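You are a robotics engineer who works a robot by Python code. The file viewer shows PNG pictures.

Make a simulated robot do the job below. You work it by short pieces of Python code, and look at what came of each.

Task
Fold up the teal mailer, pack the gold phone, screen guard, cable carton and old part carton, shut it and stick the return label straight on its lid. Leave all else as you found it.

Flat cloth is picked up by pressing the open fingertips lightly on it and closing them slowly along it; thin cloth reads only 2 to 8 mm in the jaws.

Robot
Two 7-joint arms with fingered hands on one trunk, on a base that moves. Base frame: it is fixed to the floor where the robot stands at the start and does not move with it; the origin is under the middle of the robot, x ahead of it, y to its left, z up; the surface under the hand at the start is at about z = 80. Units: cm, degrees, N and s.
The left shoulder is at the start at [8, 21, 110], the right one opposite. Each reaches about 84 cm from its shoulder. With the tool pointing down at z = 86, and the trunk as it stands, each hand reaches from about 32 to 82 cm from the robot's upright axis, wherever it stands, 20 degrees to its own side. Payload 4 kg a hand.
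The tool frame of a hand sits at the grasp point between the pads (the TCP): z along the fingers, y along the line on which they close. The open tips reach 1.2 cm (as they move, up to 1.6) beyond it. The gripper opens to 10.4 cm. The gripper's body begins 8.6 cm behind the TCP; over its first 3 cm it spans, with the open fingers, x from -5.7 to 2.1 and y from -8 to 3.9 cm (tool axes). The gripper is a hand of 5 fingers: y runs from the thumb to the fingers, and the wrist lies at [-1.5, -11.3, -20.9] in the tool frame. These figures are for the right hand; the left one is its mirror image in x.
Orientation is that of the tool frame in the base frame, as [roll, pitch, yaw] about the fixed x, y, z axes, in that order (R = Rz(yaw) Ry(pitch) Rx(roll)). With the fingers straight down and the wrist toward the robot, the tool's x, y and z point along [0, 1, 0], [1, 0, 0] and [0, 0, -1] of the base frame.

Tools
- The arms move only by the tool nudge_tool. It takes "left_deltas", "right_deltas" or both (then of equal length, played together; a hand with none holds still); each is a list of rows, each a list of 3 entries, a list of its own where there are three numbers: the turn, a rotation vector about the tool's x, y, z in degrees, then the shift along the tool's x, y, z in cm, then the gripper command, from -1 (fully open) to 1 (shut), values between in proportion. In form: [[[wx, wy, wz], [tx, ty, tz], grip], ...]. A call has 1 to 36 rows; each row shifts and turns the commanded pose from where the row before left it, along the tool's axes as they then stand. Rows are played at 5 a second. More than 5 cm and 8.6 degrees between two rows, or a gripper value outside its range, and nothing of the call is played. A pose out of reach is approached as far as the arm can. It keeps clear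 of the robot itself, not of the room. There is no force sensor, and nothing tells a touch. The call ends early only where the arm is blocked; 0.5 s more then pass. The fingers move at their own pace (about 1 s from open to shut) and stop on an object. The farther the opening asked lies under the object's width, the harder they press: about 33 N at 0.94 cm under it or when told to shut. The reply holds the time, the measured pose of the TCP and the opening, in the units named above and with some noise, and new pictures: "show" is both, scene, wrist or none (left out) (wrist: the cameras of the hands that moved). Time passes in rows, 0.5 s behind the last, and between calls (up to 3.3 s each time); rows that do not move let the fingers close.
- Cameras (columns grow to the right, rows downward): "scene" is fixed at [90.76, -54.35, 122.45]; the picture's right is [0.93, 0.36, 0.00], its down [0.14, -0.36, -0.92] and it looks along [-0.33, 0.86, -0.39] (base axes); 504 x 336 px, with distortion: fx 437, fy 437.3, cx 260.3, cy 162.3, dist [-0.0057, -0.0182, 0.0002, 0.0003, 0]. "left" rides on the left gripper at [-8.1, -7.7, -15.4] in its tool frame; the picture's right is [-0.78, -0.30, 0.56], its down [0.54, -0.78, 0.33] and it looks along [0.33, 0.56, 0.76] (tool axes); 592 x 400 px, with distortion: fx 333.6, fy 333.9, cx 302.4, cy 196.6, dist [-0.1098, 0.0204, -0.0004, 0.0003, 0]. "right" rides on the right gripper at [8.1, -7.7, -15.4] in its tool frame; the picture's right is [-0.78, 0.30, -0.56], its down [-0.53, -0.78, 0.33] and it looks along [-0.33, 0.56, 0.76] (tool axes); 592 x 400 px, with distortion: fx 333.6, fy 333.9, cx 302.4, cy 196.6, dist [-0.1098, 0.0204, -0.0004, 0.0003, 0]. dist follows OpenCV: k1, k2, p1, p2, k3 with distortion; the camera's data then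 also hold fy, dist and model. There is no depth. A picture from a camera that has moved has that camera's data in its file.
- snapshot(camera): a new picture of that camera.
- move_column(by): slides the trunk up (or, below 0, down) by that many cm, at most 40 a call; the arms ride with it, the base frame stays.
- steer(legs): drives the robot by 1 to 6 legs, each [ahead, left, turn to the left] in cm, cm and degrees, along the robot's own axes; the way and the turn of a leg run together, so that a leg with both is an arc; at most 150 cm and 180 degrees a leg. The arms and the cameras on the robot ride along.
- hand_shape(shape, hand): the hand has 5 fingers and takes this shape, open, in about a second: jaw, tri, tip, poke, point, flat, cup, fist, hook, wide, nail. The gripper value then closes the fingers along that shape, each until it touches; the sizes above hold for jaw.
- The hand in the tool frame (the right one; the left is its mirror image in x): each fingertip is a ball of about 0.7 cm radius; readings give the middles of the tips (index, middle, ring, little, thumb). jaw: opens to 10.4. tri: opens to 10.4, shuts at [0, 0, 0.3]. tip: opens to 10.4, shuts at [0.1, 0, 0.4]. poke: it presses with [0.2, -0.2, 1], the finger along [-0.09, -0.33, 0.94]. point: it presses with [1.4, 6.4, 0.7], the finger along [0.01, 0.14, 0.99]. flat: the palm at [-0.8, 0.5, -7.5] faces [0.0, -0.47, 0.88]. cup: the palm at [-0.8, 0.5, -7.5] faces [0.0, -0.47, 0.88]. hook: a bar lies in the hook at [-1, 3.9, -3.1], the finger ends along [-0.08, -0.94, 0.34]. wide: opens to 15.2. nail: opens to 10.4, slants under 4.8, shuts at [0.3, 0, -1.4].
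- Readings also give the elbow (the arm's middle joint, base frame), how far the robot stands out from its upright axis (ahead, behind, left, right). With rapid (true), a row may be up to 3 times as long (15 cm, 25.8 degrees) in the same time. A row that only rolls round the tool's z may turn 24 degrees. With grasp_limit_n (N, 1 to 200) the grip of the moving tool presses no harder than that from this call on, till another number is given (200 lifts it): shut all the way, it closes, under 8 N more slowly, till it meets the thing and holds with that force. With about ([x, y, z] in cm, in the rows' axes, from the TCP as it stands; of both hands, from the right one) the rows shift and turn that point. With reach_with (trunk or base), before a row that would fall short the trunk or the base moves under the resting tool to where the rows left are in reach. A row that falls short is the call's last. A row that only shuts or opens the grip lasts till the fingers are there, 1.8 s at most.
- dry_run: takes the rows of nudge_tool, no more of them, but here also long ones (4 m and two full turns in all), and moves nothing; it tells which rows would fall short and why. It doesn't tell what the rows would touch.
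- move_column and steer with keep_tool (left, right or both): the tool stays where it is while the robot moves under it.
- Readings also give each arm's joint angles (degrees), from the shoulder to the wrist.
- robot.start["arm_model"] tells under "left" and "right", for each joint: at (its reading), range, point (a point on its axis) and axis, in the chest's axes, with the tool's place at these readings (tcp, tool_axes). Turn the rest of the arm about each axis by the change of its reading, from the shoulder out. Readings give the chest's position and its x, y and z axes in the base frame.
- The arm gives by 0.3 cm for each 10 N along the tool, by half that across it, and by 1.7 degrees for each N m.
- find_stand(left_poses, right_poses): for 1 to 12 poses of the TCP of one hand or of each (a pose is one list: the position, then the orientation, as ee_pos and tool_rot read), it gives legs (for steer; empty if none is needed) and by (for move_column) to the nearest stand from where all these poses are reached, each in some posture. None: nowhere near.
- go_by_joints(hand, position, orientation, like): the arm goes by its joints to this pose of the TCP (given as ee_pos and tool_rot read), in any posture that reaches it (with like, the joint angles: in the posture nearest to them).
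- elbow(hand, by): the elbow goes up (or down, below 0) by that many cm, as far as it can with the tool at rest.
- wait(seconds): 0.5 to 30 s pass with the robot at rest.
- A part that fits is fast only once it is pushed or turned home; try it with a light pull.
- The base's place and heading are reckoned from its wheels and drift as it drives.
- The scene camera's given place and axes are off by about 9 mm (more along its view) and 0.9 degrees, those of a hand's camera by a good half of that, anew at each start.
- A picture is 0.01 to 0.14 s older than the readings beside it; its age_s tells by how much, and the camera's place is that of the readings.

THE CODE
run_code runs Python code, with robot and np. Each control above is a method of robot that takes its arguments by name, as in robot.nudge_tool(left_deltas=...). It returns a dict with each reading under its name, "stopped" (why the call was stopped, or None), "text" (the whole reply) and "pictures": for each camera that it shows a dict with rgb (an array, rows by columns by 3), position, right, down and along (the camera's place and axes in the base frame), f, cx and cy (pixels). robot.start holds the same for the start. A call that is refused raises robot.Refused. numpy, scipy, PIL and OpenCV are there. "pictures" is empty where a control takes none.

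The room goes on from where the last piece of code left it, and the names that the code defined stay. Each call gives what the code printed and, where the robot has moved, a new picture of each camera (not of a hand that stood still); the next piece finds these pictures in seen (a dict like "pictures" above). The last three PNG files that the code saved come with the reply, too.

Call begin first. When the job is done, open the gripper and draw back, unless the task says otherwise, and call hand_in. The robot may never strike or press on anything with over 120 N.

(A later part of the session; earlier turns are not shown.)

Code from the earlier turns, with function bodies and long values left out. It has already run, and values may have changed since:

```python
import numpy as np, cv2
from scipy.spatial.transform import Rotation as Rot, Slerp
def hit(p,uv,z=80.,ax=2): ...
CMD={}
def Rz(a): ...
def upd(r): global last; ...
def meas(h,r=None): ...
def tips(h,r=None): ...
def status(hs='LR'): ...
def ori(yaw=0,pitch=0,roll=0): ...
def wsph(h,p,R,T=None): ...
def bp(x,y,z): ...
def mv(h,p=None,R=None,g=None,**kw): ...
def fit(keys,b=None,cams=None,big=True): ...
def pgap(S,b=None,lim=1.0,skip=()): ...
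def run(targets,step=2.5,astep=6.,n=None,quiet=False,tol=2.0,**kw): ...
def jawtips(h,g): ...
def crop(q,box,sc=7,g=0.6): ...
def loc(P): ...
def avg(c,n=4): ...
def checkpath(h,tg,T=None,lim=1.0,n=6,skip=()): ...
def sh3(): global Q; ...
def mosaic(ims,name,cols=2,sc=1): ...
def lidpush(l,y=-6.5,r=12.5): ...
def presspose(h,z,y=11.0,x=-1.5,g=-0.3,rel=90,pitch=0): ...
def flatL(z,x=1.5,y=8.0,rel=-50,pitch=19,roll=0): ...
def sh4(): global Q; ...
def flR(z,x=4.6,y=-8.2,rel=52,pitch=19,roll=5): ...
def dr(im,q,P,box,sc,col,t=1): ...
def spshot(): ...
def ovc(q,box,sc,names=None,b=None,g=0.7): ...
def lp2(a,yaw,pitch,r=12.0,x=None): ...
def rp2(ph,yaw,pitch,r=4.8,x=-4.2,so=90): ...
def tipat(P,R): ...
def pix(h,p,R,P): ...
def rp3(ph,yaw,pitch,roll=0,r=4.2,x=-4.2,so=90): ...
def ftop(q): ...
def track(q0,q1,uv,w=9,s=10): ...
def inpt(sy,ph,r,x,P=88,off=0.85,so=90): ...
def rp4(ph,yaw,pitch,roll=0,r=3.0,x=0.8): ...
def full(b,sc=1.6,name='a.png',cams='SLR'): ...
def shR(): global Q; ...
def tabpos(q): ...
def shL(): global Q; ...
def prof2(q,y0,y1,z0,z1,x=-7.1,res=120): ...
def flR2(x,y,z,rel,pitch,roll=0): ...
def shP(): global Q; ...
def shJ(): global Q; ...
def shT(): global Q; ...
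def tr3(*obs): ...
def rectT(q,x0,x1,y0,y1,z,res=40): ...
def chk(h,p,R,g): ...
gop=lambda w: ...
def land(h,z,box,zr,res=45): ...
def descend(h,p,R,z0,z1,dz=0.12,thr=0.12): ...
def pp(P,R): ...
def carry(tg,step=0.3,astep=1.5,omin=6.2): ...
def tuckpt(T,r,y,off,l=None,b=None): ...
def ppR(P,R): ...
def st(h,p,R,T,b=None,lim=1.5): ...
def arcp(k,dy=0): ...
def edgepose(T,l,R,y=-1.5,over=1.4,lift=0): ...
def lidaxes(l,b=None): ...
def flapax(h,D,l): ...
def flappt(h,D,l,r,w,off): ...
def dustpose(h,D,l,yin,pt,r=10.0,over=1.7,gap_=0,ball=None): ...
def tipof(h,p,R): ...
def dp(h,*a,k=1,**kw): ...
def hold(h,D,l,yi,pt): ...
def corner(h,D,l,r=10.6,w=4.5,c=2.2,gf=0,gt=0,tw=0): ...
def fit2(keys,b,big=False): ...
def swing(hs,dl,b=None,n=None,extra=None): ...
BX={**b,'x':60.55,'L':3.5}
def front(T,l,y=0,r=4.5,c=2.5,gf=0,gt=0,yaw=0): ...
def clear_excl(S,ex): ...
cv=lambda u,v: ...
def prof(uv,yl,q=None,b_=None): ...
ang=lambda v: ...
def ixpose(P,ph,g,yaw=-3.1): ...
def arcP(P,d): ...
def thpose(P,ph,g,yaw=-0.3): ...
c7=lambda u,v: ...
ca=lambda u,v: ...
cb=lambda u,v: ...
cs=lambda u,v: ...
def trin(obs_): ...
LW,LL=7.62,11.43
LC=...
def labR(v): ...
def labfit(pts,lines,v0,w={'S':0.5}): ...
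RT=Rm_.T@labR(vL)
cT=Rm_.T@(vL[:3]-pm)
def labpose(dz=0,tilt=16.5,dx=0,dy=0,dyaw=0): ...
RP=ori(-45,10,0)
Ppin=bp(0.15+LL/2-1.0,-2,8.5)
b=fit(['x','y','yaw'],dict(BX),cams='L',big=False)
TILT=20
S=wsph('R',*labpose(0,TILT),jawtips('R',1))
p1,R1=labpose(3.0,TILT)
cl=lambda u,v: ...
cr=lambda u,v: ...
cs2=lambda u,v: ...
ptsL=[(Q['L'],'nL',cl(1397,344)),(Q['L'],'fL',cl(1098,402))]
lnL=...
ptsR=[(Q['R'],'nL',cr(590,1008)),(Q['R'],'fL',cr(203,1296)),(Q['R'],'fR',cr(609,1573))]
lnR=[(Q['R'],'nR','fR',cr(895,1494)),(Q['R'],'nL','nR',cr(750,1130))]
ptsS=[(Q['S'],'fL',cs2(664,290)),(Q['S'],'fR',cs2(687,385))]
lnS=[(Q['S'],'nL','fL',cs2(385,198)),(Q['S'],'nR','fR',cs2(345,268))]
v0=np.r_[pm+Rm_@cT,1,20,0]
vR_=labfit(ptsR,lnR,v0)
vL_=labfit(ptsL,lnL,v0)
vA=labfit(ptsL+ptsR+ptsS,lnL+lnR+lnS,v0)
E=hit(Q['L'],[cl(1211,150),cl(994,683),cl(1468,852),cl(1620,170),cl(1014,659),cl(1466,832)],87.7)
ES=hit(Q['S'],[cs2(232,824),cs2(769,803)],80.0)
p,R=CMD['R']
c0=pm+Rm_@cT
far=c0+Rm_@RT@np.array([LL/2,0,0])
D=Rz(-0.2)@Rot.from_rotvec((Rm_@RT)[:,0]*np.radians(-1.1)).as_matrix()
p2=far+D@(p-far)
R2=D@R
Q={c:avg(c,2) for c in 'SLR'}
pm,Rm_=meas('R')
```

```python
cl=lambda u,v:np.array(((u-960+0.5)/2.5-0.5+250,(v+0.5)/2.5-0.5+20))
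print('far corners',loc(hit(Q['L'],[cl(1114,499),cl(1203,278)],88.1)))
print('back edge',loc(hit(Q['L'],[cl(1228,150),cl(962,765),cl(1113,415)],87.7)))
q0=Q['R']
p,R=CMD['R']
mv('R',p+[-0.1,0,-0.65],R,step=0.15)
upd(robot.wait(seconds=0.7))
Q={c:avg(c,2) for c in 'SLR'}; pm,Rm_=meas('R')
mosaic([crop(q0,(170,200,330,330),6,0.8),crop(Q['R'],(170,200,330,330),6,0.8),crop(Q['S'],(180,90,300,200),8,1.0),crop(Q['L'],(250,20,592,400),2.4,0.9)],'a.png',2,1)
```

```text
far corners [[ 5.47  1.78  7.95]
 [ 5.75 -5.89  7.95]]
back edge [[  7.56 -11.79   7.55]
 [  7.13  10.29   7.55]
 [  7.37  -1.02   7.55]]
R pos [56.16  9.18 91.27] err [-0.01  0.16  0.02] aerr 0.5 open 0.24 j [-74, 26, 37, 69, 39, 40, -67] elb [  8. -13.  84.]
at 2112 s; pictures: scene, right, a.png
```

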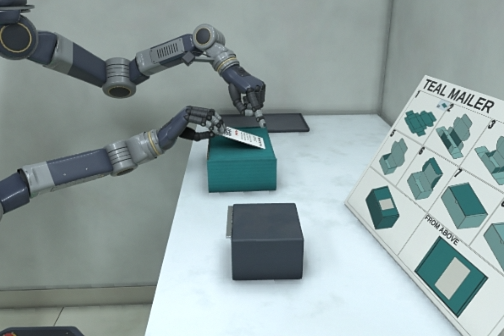

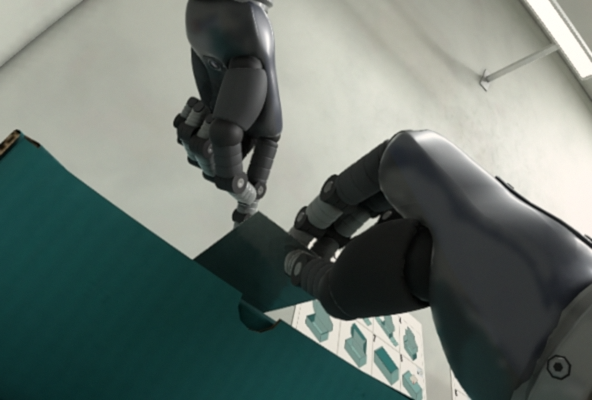

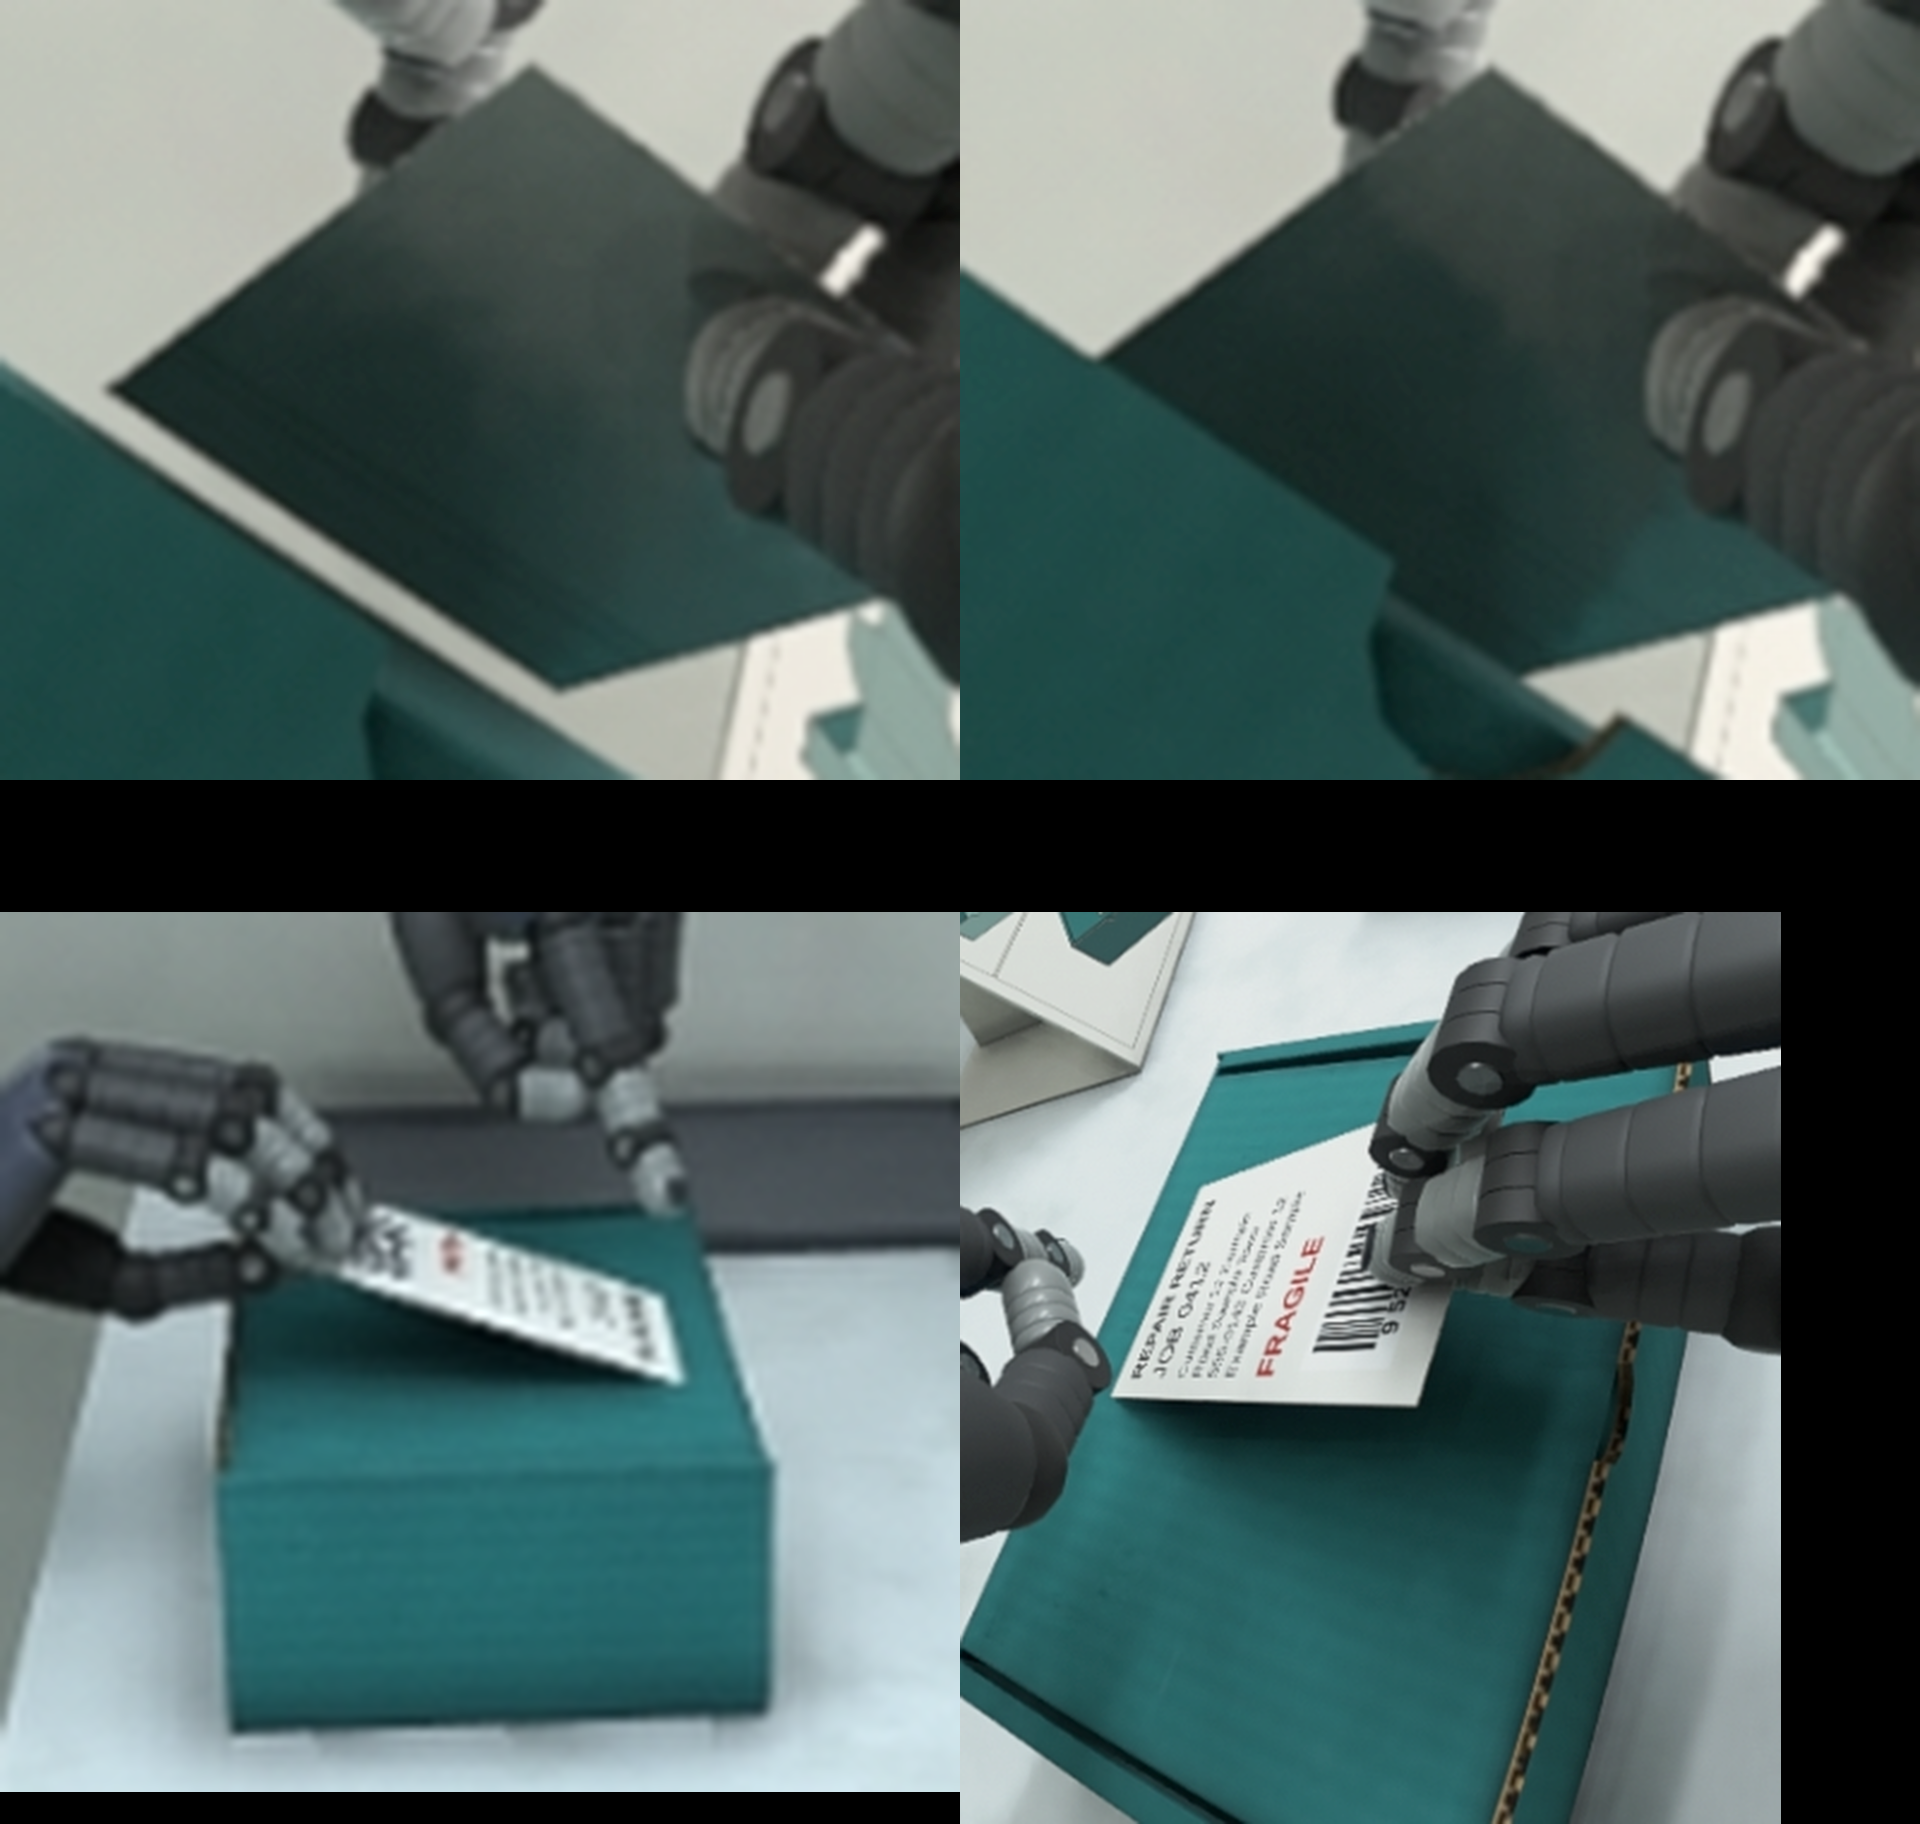

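```python
def edgefit(q,a,c,half=4,n=30,ch=None):
    g=q['rgb'].astype(np.float32); g=g[:,:,0] if ch is None else g[:,:,ch]
    a=np.array(a,float);c=np.array(c,float); d=(c-a)/np.linalg.norm(c-a); nn=np.array([-d[1],d[0]]); o=[]
    s=np.arange(-half,half+0.01,0.25)
    for t in np.linspace(0,1,n):
        P=a+(c-a)*t+s[:,None]*nn; v=cv2.remap(g,P[:,0].astype(np.float32)[None],P[:,1].astype(np.float32)[None],cv2.INTER_LINEAR)[0]
        gr=np.abs(np.gradient(v)); gr=np.where(gr>0.5*gr.max(),gr,0); o.append(a+(c-a)*t+nn*(gr@s)/gr.sum())
    return np.array(o)
def line3(q,a,c,z,**k):
    P=(hit(q,edgefit(q,a,c,**k),z)-bp(0,0,0))@Rz(BX['yaw']); P=P[:,:2]; m=P.mean(0); u,s_,vt=np.linalg.svd(P-m); d=vt[0]
    an=(np.degrees(np.arctan2(d[1],d[0]))+45)%90-45
    return m.round(2).tolist(),round(float(an),2),round(float(s_[1]/np.sqrt(len(P))),3)
cl=lambda u,v:np.array(((u-960+0.5)/2.4-0.5+250,(v-912+0.5)/2.4-0.5+20))
print('label far',line3(Q['L'],cl(1116,1388),cl(1195,1196),87.7))
print('lid back a',line3(Q['L'],cl(1214,1082),cl(1100,1335),87.7))
print('lid back b',line3(Q['L'],cl(1005,1545),cl(965,1635),87.7))
print(loc(hit(Q['L'],[cl(1112,1398),cl(1199,1187)],87.7)))
```

```text
label far ([5.67, -1.89], 0.66, 0.044)
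lid back a ([7.37, -5.18], 0.17, 0.009)
lid back b ([7.33, 8.55], 0.06, 0.008)
[[ 5.58  1.85  7.55]
 [ 5.76 -5.85  7.55]]
at 2112 s; pictures: none, as the robot has not moved
```

```python
p,R=CMD['R']; far=bp(5.7,-1.95,7.55); D=Rz(-0.6)
mv('R',far+D@(p-far)+[0.05,0,-0.1],D@R,n=3)
Pp=lambda z,x=4.95: bp(x,-1.95,z)
run({'L':[(pp(Pp(10.0),RP),RP,None)]},step=0.5)
e0=meas('L')[0]-CMD['L'][0]; print('e0',e0.round(2),loc(tips('L'))[0])
for z in(9.0,8.7,8.5,8.35,8.2,8.05):
    run({'L':[(pp(Pp(z),RP),RP,None)]},step=0.2,quiet=True)
    e=meas('L')[0]-CMD['L'][0]; print(z,e.round(2),loc(tips('L'))[0])
    if loc(tips('L'))[0][2]-z>e0[2]+0.2 and z<8.6: break
Q={c:avg(c,2) for c in 'SLR'}
mosaic([crop(Q['S'],(180,90,300,200),8,1.0),crop(Q['L'],(250,20,592,400),2.4,0.9)],'a.png',2,1)
```

```text
R pos [56.15  9.26 91.1 ] err [-0.07  0.14 -0.05] aerr 0.4 open 0.24 j [-74, 26, 37, 69, 38, 41, -67] elb [  8. -12.  84.]
L pos [61.97 14.93 89.04] err [0.08 0.18 0.08] aerr 0.4 open 0.04 j [42, 63, -58, 74, 74, -66, -27] elb [24. 37. 97.]
e0 [0.08 0.18 0.08] [ 4.77 -1.36  9.63]
9.0 [0.13 0.1  0.13] [ 4.82 -1.44  8.68]
8.7 [ 0.26  0.08 -0.03] [ 5.2  -1.7   8.74]
8.5 [0.13 0.1  0.15] [ 5.07 -1.68  8.57]
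8.35 [ 0.16 -0.04  0.22] [ 5.08 -1.82  8.5 ]
8.2 [0.2  0.12 0.22] [ 5.07 -1.66  8.48]
8.05 [0.24 0.12 0.32] [ 5.16 -1.56  8.37]
at 2119 s; pictures: scene, left, a.png
```

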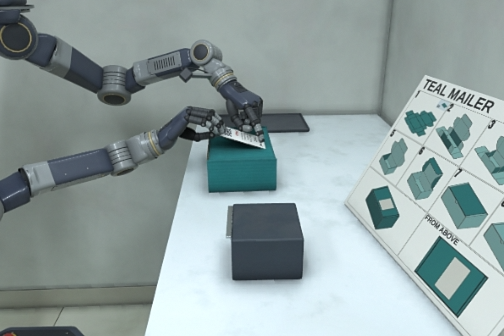

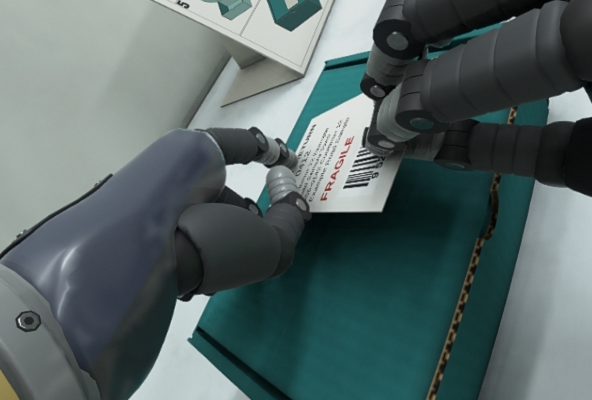

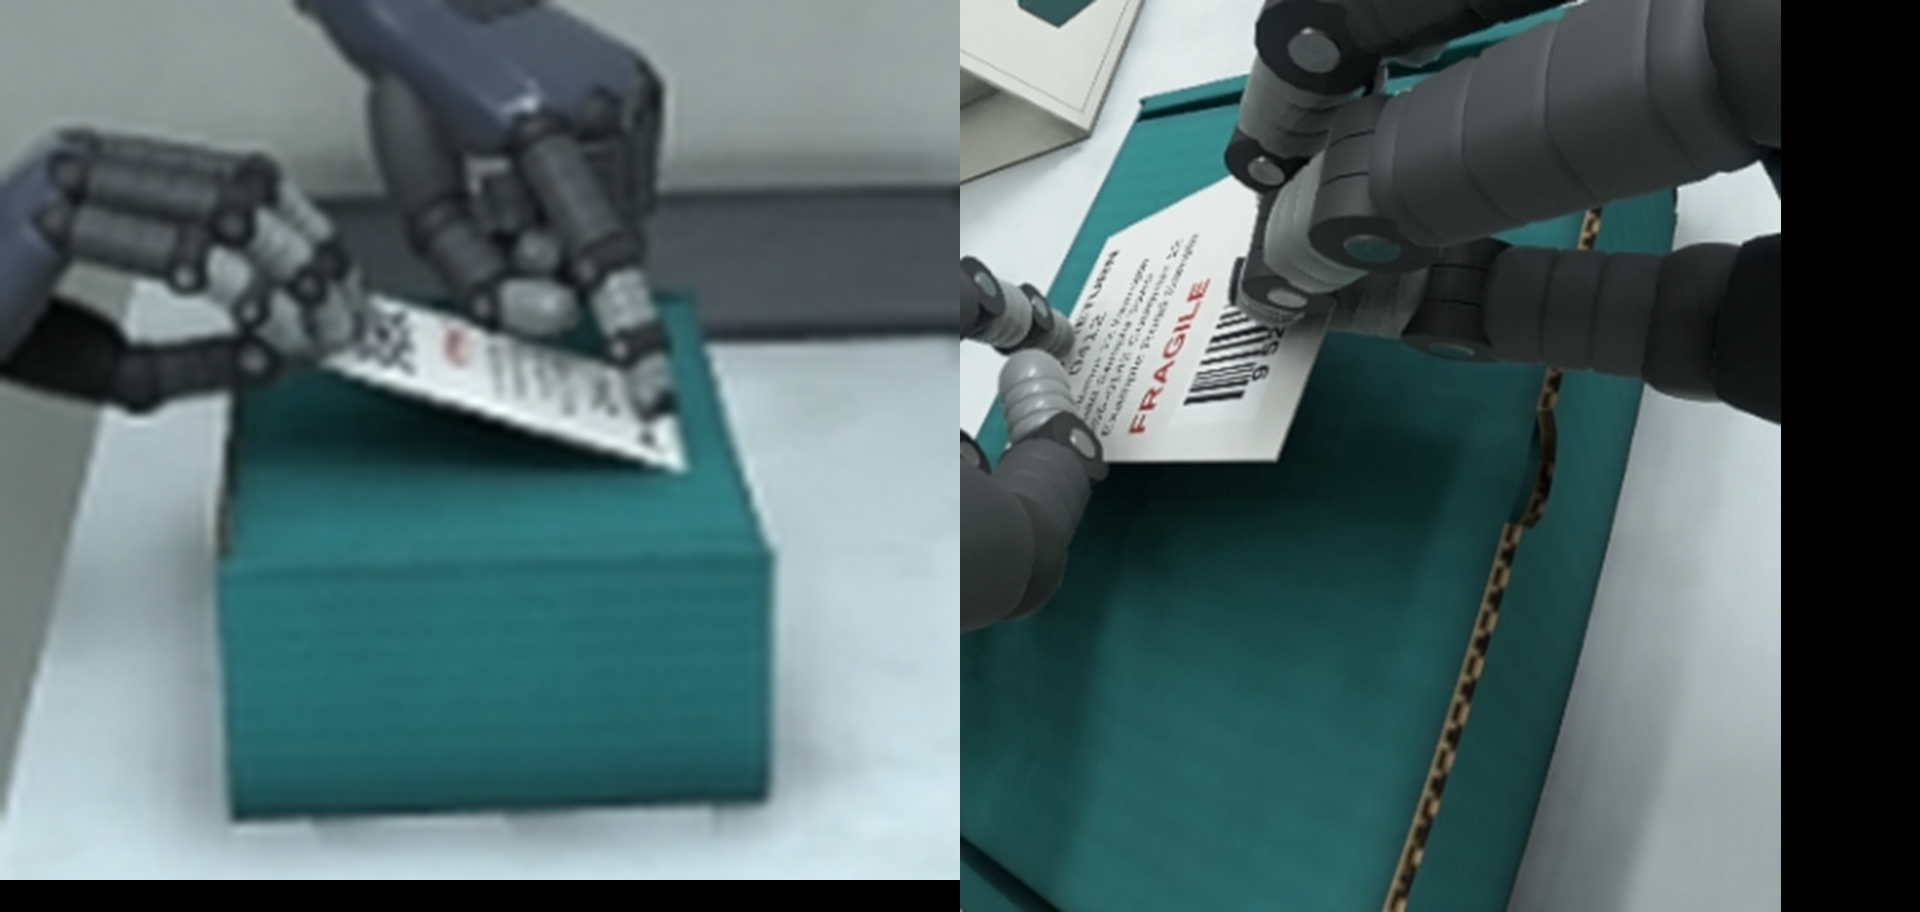

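```python
p,R=CMD['R']
mv('R',p+R[:,1]*0.45,R,0.74,n=6)
upd(robot.wait(seconds=0.7)); print(loc(tips('R')),loc(tips('L'))[0])
Q={c:avg(c,2) for c in 'SLR'}
mosaic([crop(Q['S'],(180,90,300,200),8,1.0),crop(Q['L'],(250,20,592,400),2.4,0.9)],'a.png',2,1)
```

```text
R pos [56.26  9.21 91.49] err [-0.08  0.04 -0.09] aerr 0.4 open 1.33 j [-74, 26, 37, 69, 39, 40, -67] elb [  8. -12.  84.]
[[-3.43 -1.06 12.28]
 [-3.58 -2.77 12.33]
 [-3.75 -4.46 12.5 ]
 [-4.9  -5.96 13.06]
 [-4.33 -1.84 10.24]] [ 5.06 -1.5   8.42]
at 2121 s; pictures: scene, right, a.png
```

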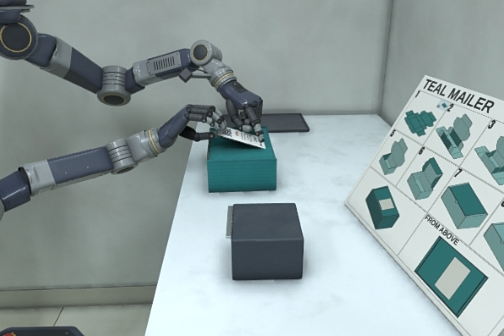

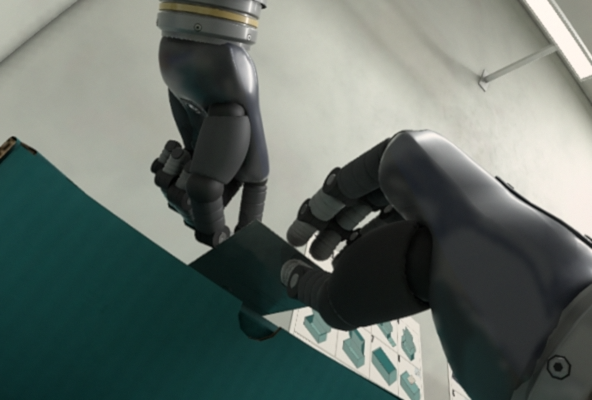

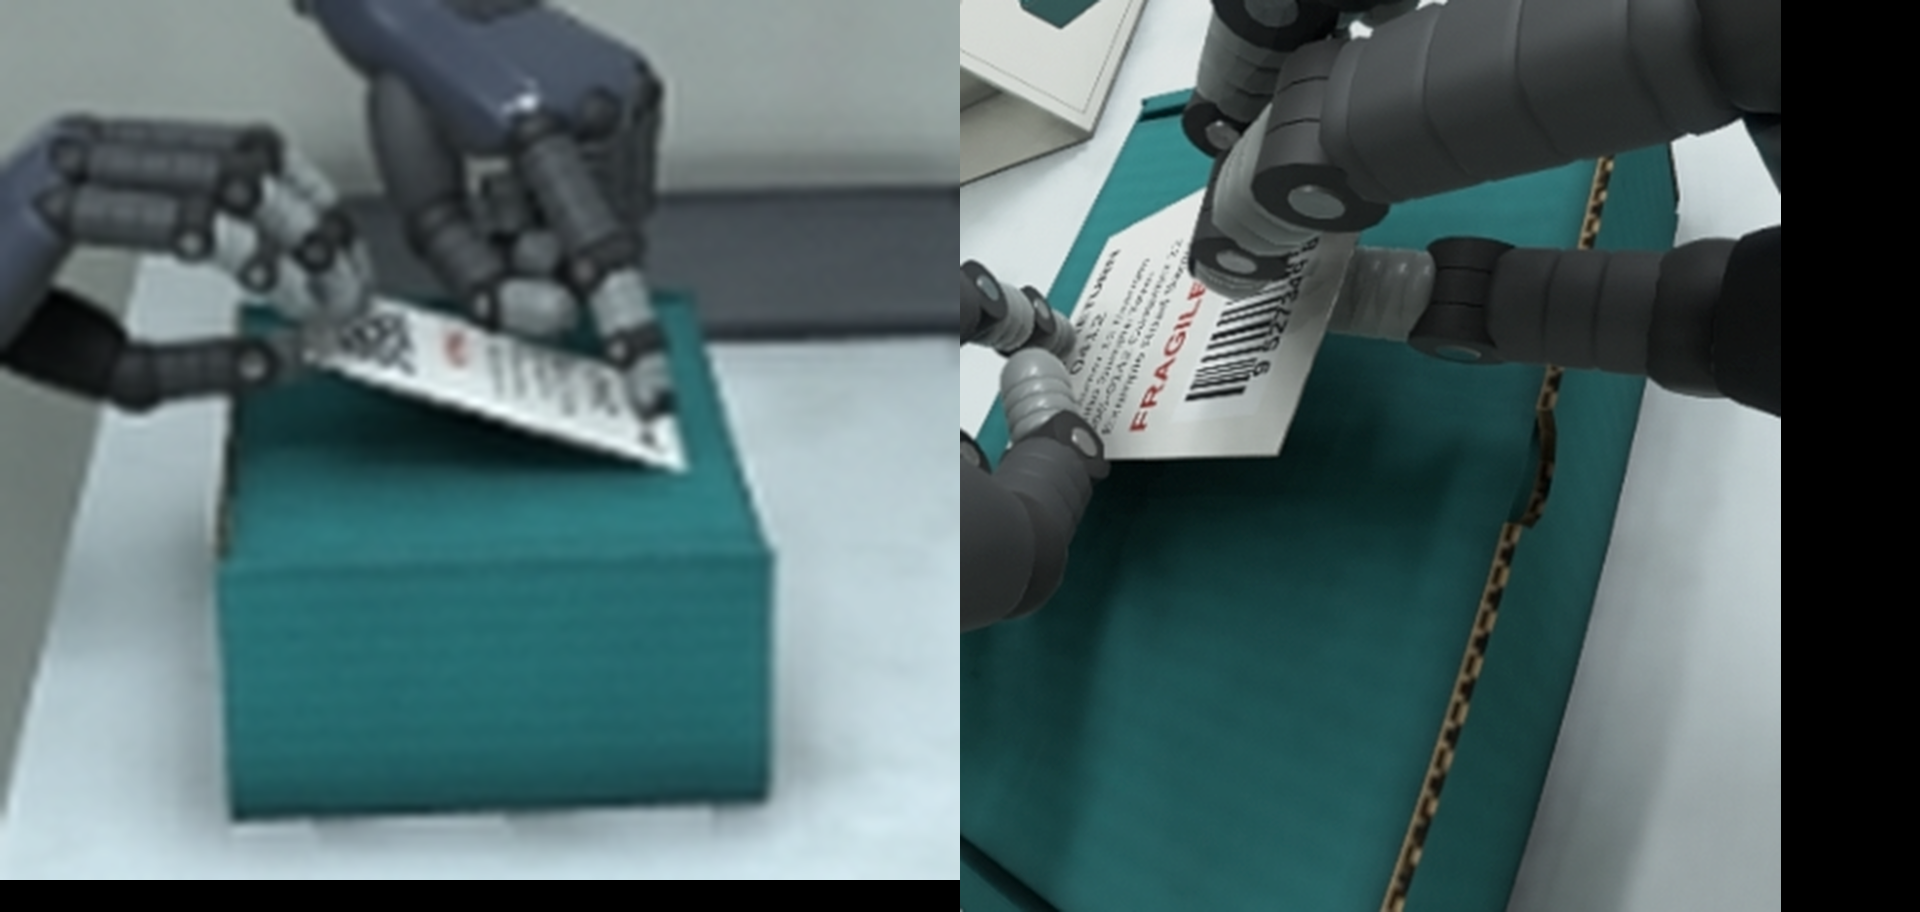

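```python
p,R=CMD['R']; ex_=Rz(BX['yaw'])@np.array([1.,0,0])
run({'R':[(p-ex_*1.0+[0,0,-0.05],R,None),(p-ex_*2.0+[0,0,-0.45],R,None),(p-ex_*3.2+[0,0,-0.8],R,None)]},step=0.15)
upd(robot.wait(seconds=0.7)); print(loc(tips('R')),loc(tips('L'))[0]); status(['L'])
Q={c:avg(c,2) for c in 'SLR'}
mosaic([crop(Q['S'],(180,90,300,200),8,1.0),crop(Q['L'],(250,20,592,400),2.4,0.9)],'a.png',2,1)
```

```text
R pos [53.01  9.22 90.96] err [-0.13  0.11  0.18] aerr 0.3 open 1.42 j [-80, 22, 39, 73, 43, 44, -71] elb [  6. -14.  84.]
[[-6.67 -0.94 11.9 ]
 [-6.61 -2.64 12.01]
 [-6.9  -4.3  12.33]
 [-8.1  -5.77 13.11]
 [-7.54 -1.91  9.29]] [ 5.02 -1.54  8.19]
L pos [62.09 14.93 87.19] err [0.2  0.18 0.18] aerr 0.6 open 0.0 j [42, 61, -58, 74, 73, -64, -29] elb [24. 36. 96.]
at 2127 s; pictures: scene, right, a.png
```

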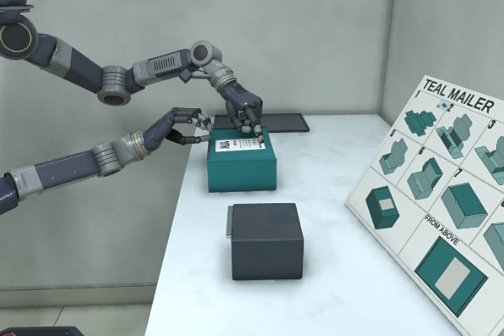

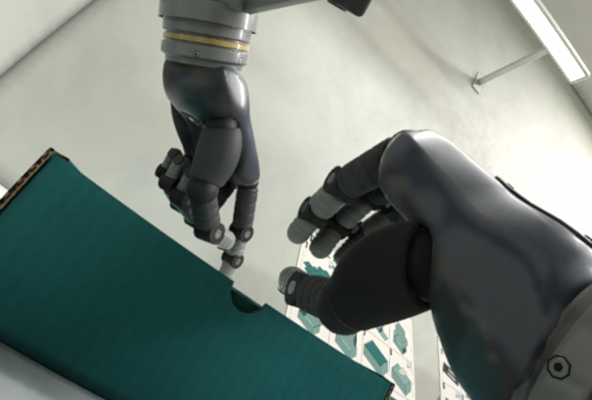

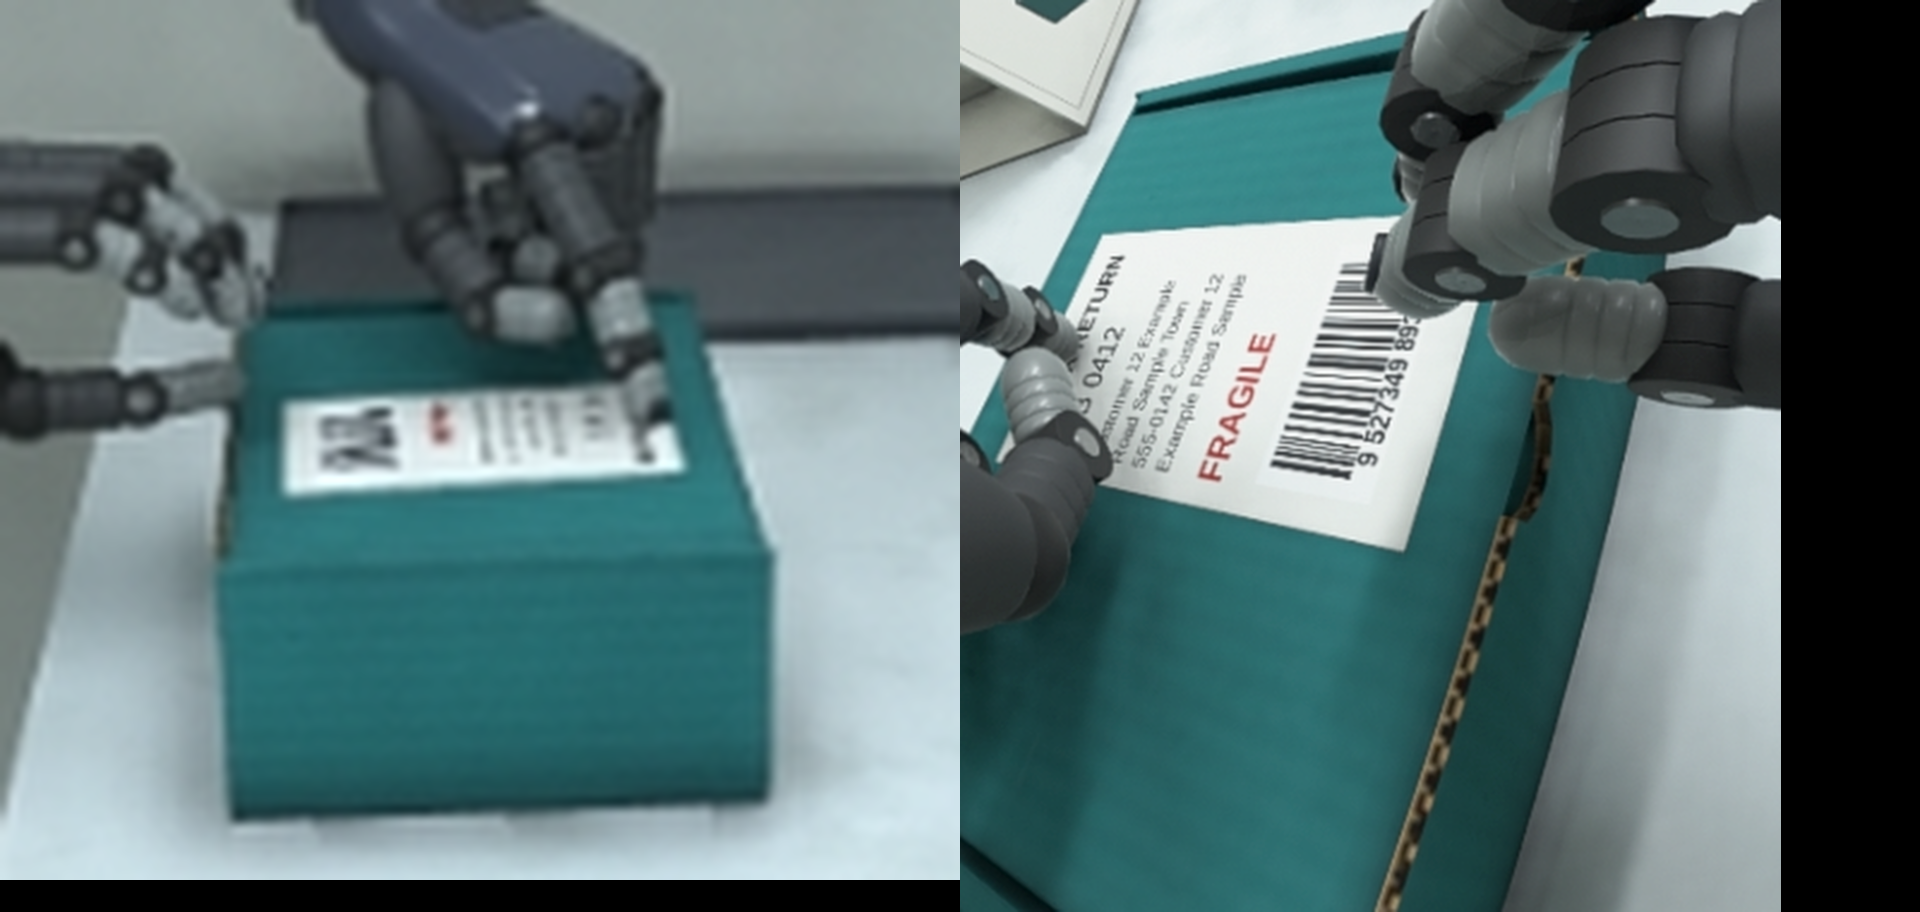

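```python
p,R=CMD['R']
tg=[(p+[-4,-1,1],R,0.3),(np.array([48,0,97.]),ori(5,45),0.0),(np.array([52,-1,99.]),ori(5,20),0.0)]
checkpath('R',tg,jawtips('R',0),lim=2)
run({'R':tg},step=1.5,astep=4)
upd(robot.wait(seconds=0.7))
Q={c:avg(c,3) for c in 'SLR'}
mosaic([crop(Q['L'],(240,20,592,400),2.6,0.9),crop(Q['R'],(0,60,330,400),2.9,0.9)],'a.png',2,1)
```

```text
{'F': (0.2, 'th5'), 'L': (0.7, 'th5'), 'T': (0.7, 'th5')} minz 81.0 disp 25.7 tray 27.4 other 3.3 (0.0, [-89, 17, 40, 81, 52, 46, -80], [6.0, -17.0, 82.0], [26.0, 5.0, 86.0])
{} minz 84.8 disp 20.3 tray 31.8 other 4.9 (0.0, [-77, 19, 32, 116, 128, 57, -152], [8.0, -16.0, 83.0], [25.0, -3.0, 104.0])
{} minz 94.2 disp 19.6 tray 41.7 other 11.9 (0.01, [-47, 45, 12, 104, 148, 91, -170], [20.0, -9.0, 89.0], [34.0, -4.0, 115.0])
R pos [51.88 -0.92 99.01] err [-0.12  0.08  0.01] aerr 0.4 open 5.11 j [-52, 45, 19, 105, 145, 89, -172] elb [17. -8. 89.]
at 2132 s; pictures: scene, right, left, a.png
```

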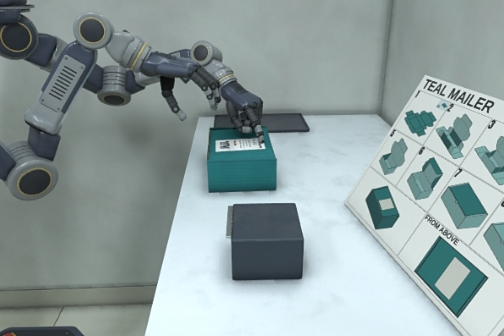

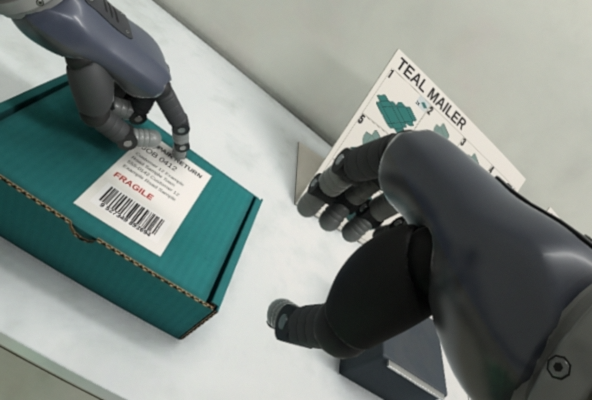

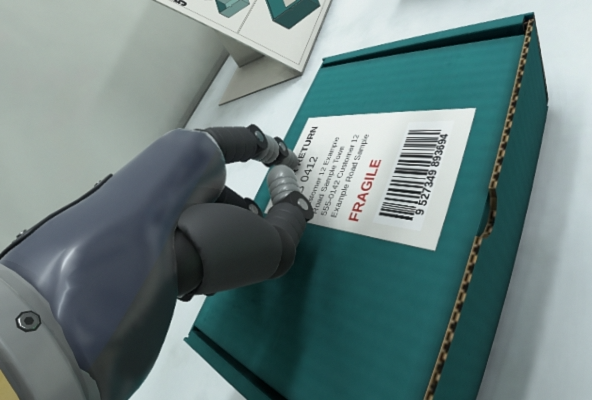

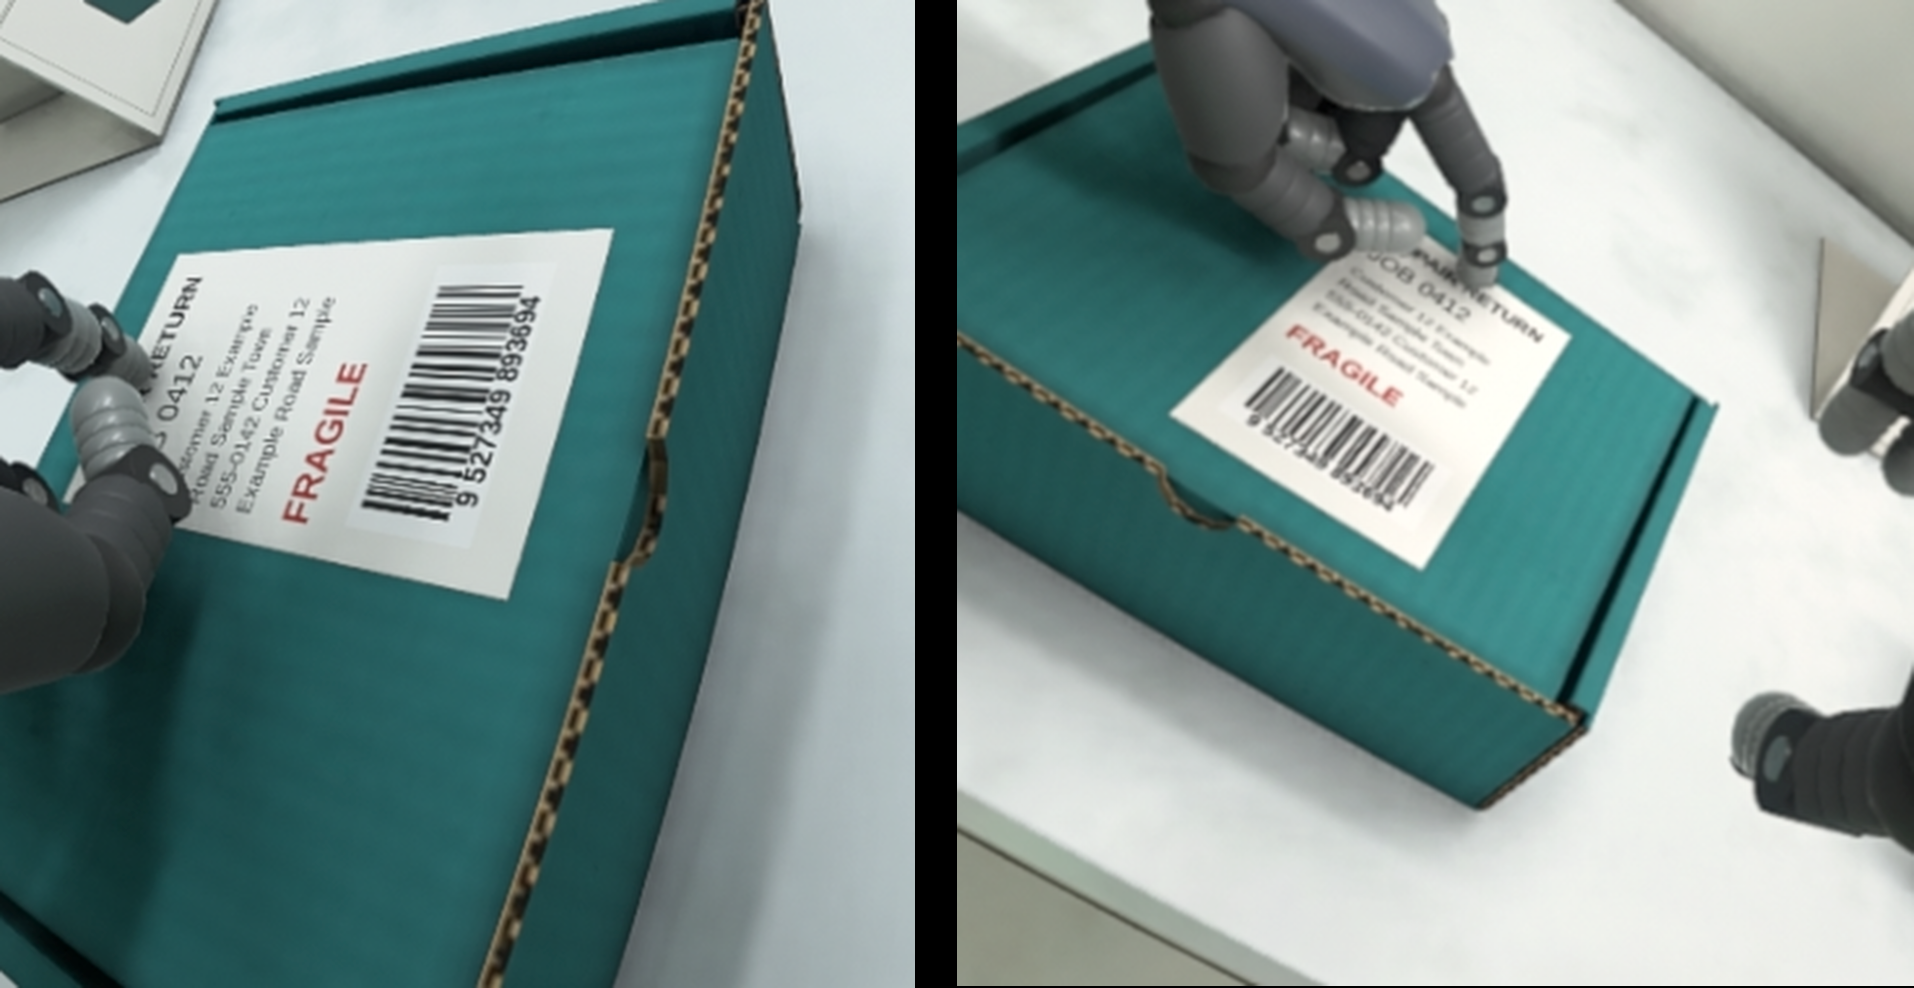

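```python
cl=lambda u,v:np.array(((u+0.5)/2.6-0.5+240,(v+0.5)/2.6-0.5+20)); cr=lambda u,v:np.array(((u-957+0.5)/2.9-0.5,(v+0.5)/2.9-0.5+60))
Z=87.6
print('L: right',line3(Q['L'],cl(190,254),cl(600,229),Z),'near',line3(Q['L'],cl(609,242),cl(511,588),Z),'left',line3(Q['L'],cl(495,598),cl(200,534),Z))
print('L: lid back',line3(Q['L'],cl(205,130),cl(122,300),Z),'lid right',line3(Q['L'],cl(230,122),cl(720,42),Z,ch=1,half=2.5))
print('R: right',line3(Q['R'],cr(1566,345),cr(1428,563),Z),'near',line3(Q['R'],cr(1412,564),cr(1180,419),Z),'left',line3(Q['R'],cr(1178,406),cr(1310,278),Z))
print('R: lid back',line3(Q['R'],cr(1520,275),cr(1690,392),Z),'lid right',line3(Q['R'],cr(1690,412),cr(1560,690),Z,ch=1,half=2.5))
```

```text
L: right ([-0.8, -5.54], -0.81, 0.01) near ([-5.96, -1.49], 0.78, 0.005) left ([-2.79, 2.03], 0.21, 0.005)
L: lid back ([7.38, -7.28], 0.2, 0.01) lid right ([-1.15, -10.38], -2.23, 0.011)
R: right ([-0.58, -5.7], 0.5, 0.006) near ([-5.94, -1.9], 0.76, 0.006) left ([-2.55, 1.93], 1.06, 0.004)
R: lid back ([7.52, -6.69], 0.09, 0.011) lid right ([-0.94, -10.81], -1.43, 0.021)
at 2132 s; pictures: none, as the robot has not moved
```

```python
def press(x,y,first=False,thr=0.42,hold=1.0):
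    if not first:
        p,R=CMD['L']; run({'L':[(p+[0,0,1.0],R,None)]},step=0.35,quiet=True)
        run({'L':[(pp(bp(x,y,9.1),RP),RP,None)]},step=1.2,quiet=True)
    for z in(8.0,7.8,7.65,7.5,7.35):
        run({'L':[(pp(bp(x,y,z),RP),RP,None)]},step=0.25,quiet=True)
        e=meas('L')[0]-CMD['L'][0]
        if e[2]>thr: break
    upd(robot.wait(seconds=hold)); print((x,y),'z',z,'err',e.round(2),loc(tips('L'))[0])
    run({'L':[(pp(bp(x,y,8.2),RP),RP,None)]},step=0.25,quiet=True)
press(4.95,-1.95,first=True)
press(-0.2,-2.0,hold=2)
press(-4.9,-2.0)
p,R=CMD['L']; run({'L':[(p+[0,0,1.5],R,None)]},step=0.35)
Q={c:avg(c,2) for c in 'SR'}
mosaic([crop(Q['S'],(180,90,300,200),8,1.0),crop(Q['R'],(0,60,330,400),2.9,0.9)],'a.png',2,1)
```

```text
(4.95, -1.95) z 7.8 err [0.23 0.08 0.43] [ 5.21 -1.73  8.22]
(-0.2, -2.0) z 7.35 err [0.27 0.1  0.38] [ 0.1  -1.71  7.82]
(-4.9, -2.0) z 7.35 err [0.12 0.07 0.37] [-4.8  -1.76  7.81]
L pos [52.2  14.61 88.72] err [0.15 0.1  0.06] aerr 0.4 open 0.01 j [56, 53, -62, 99, 68, -72, -19] elb [17. 38. 93.]
at 2154 s; pictures: scene, left, a.png
```

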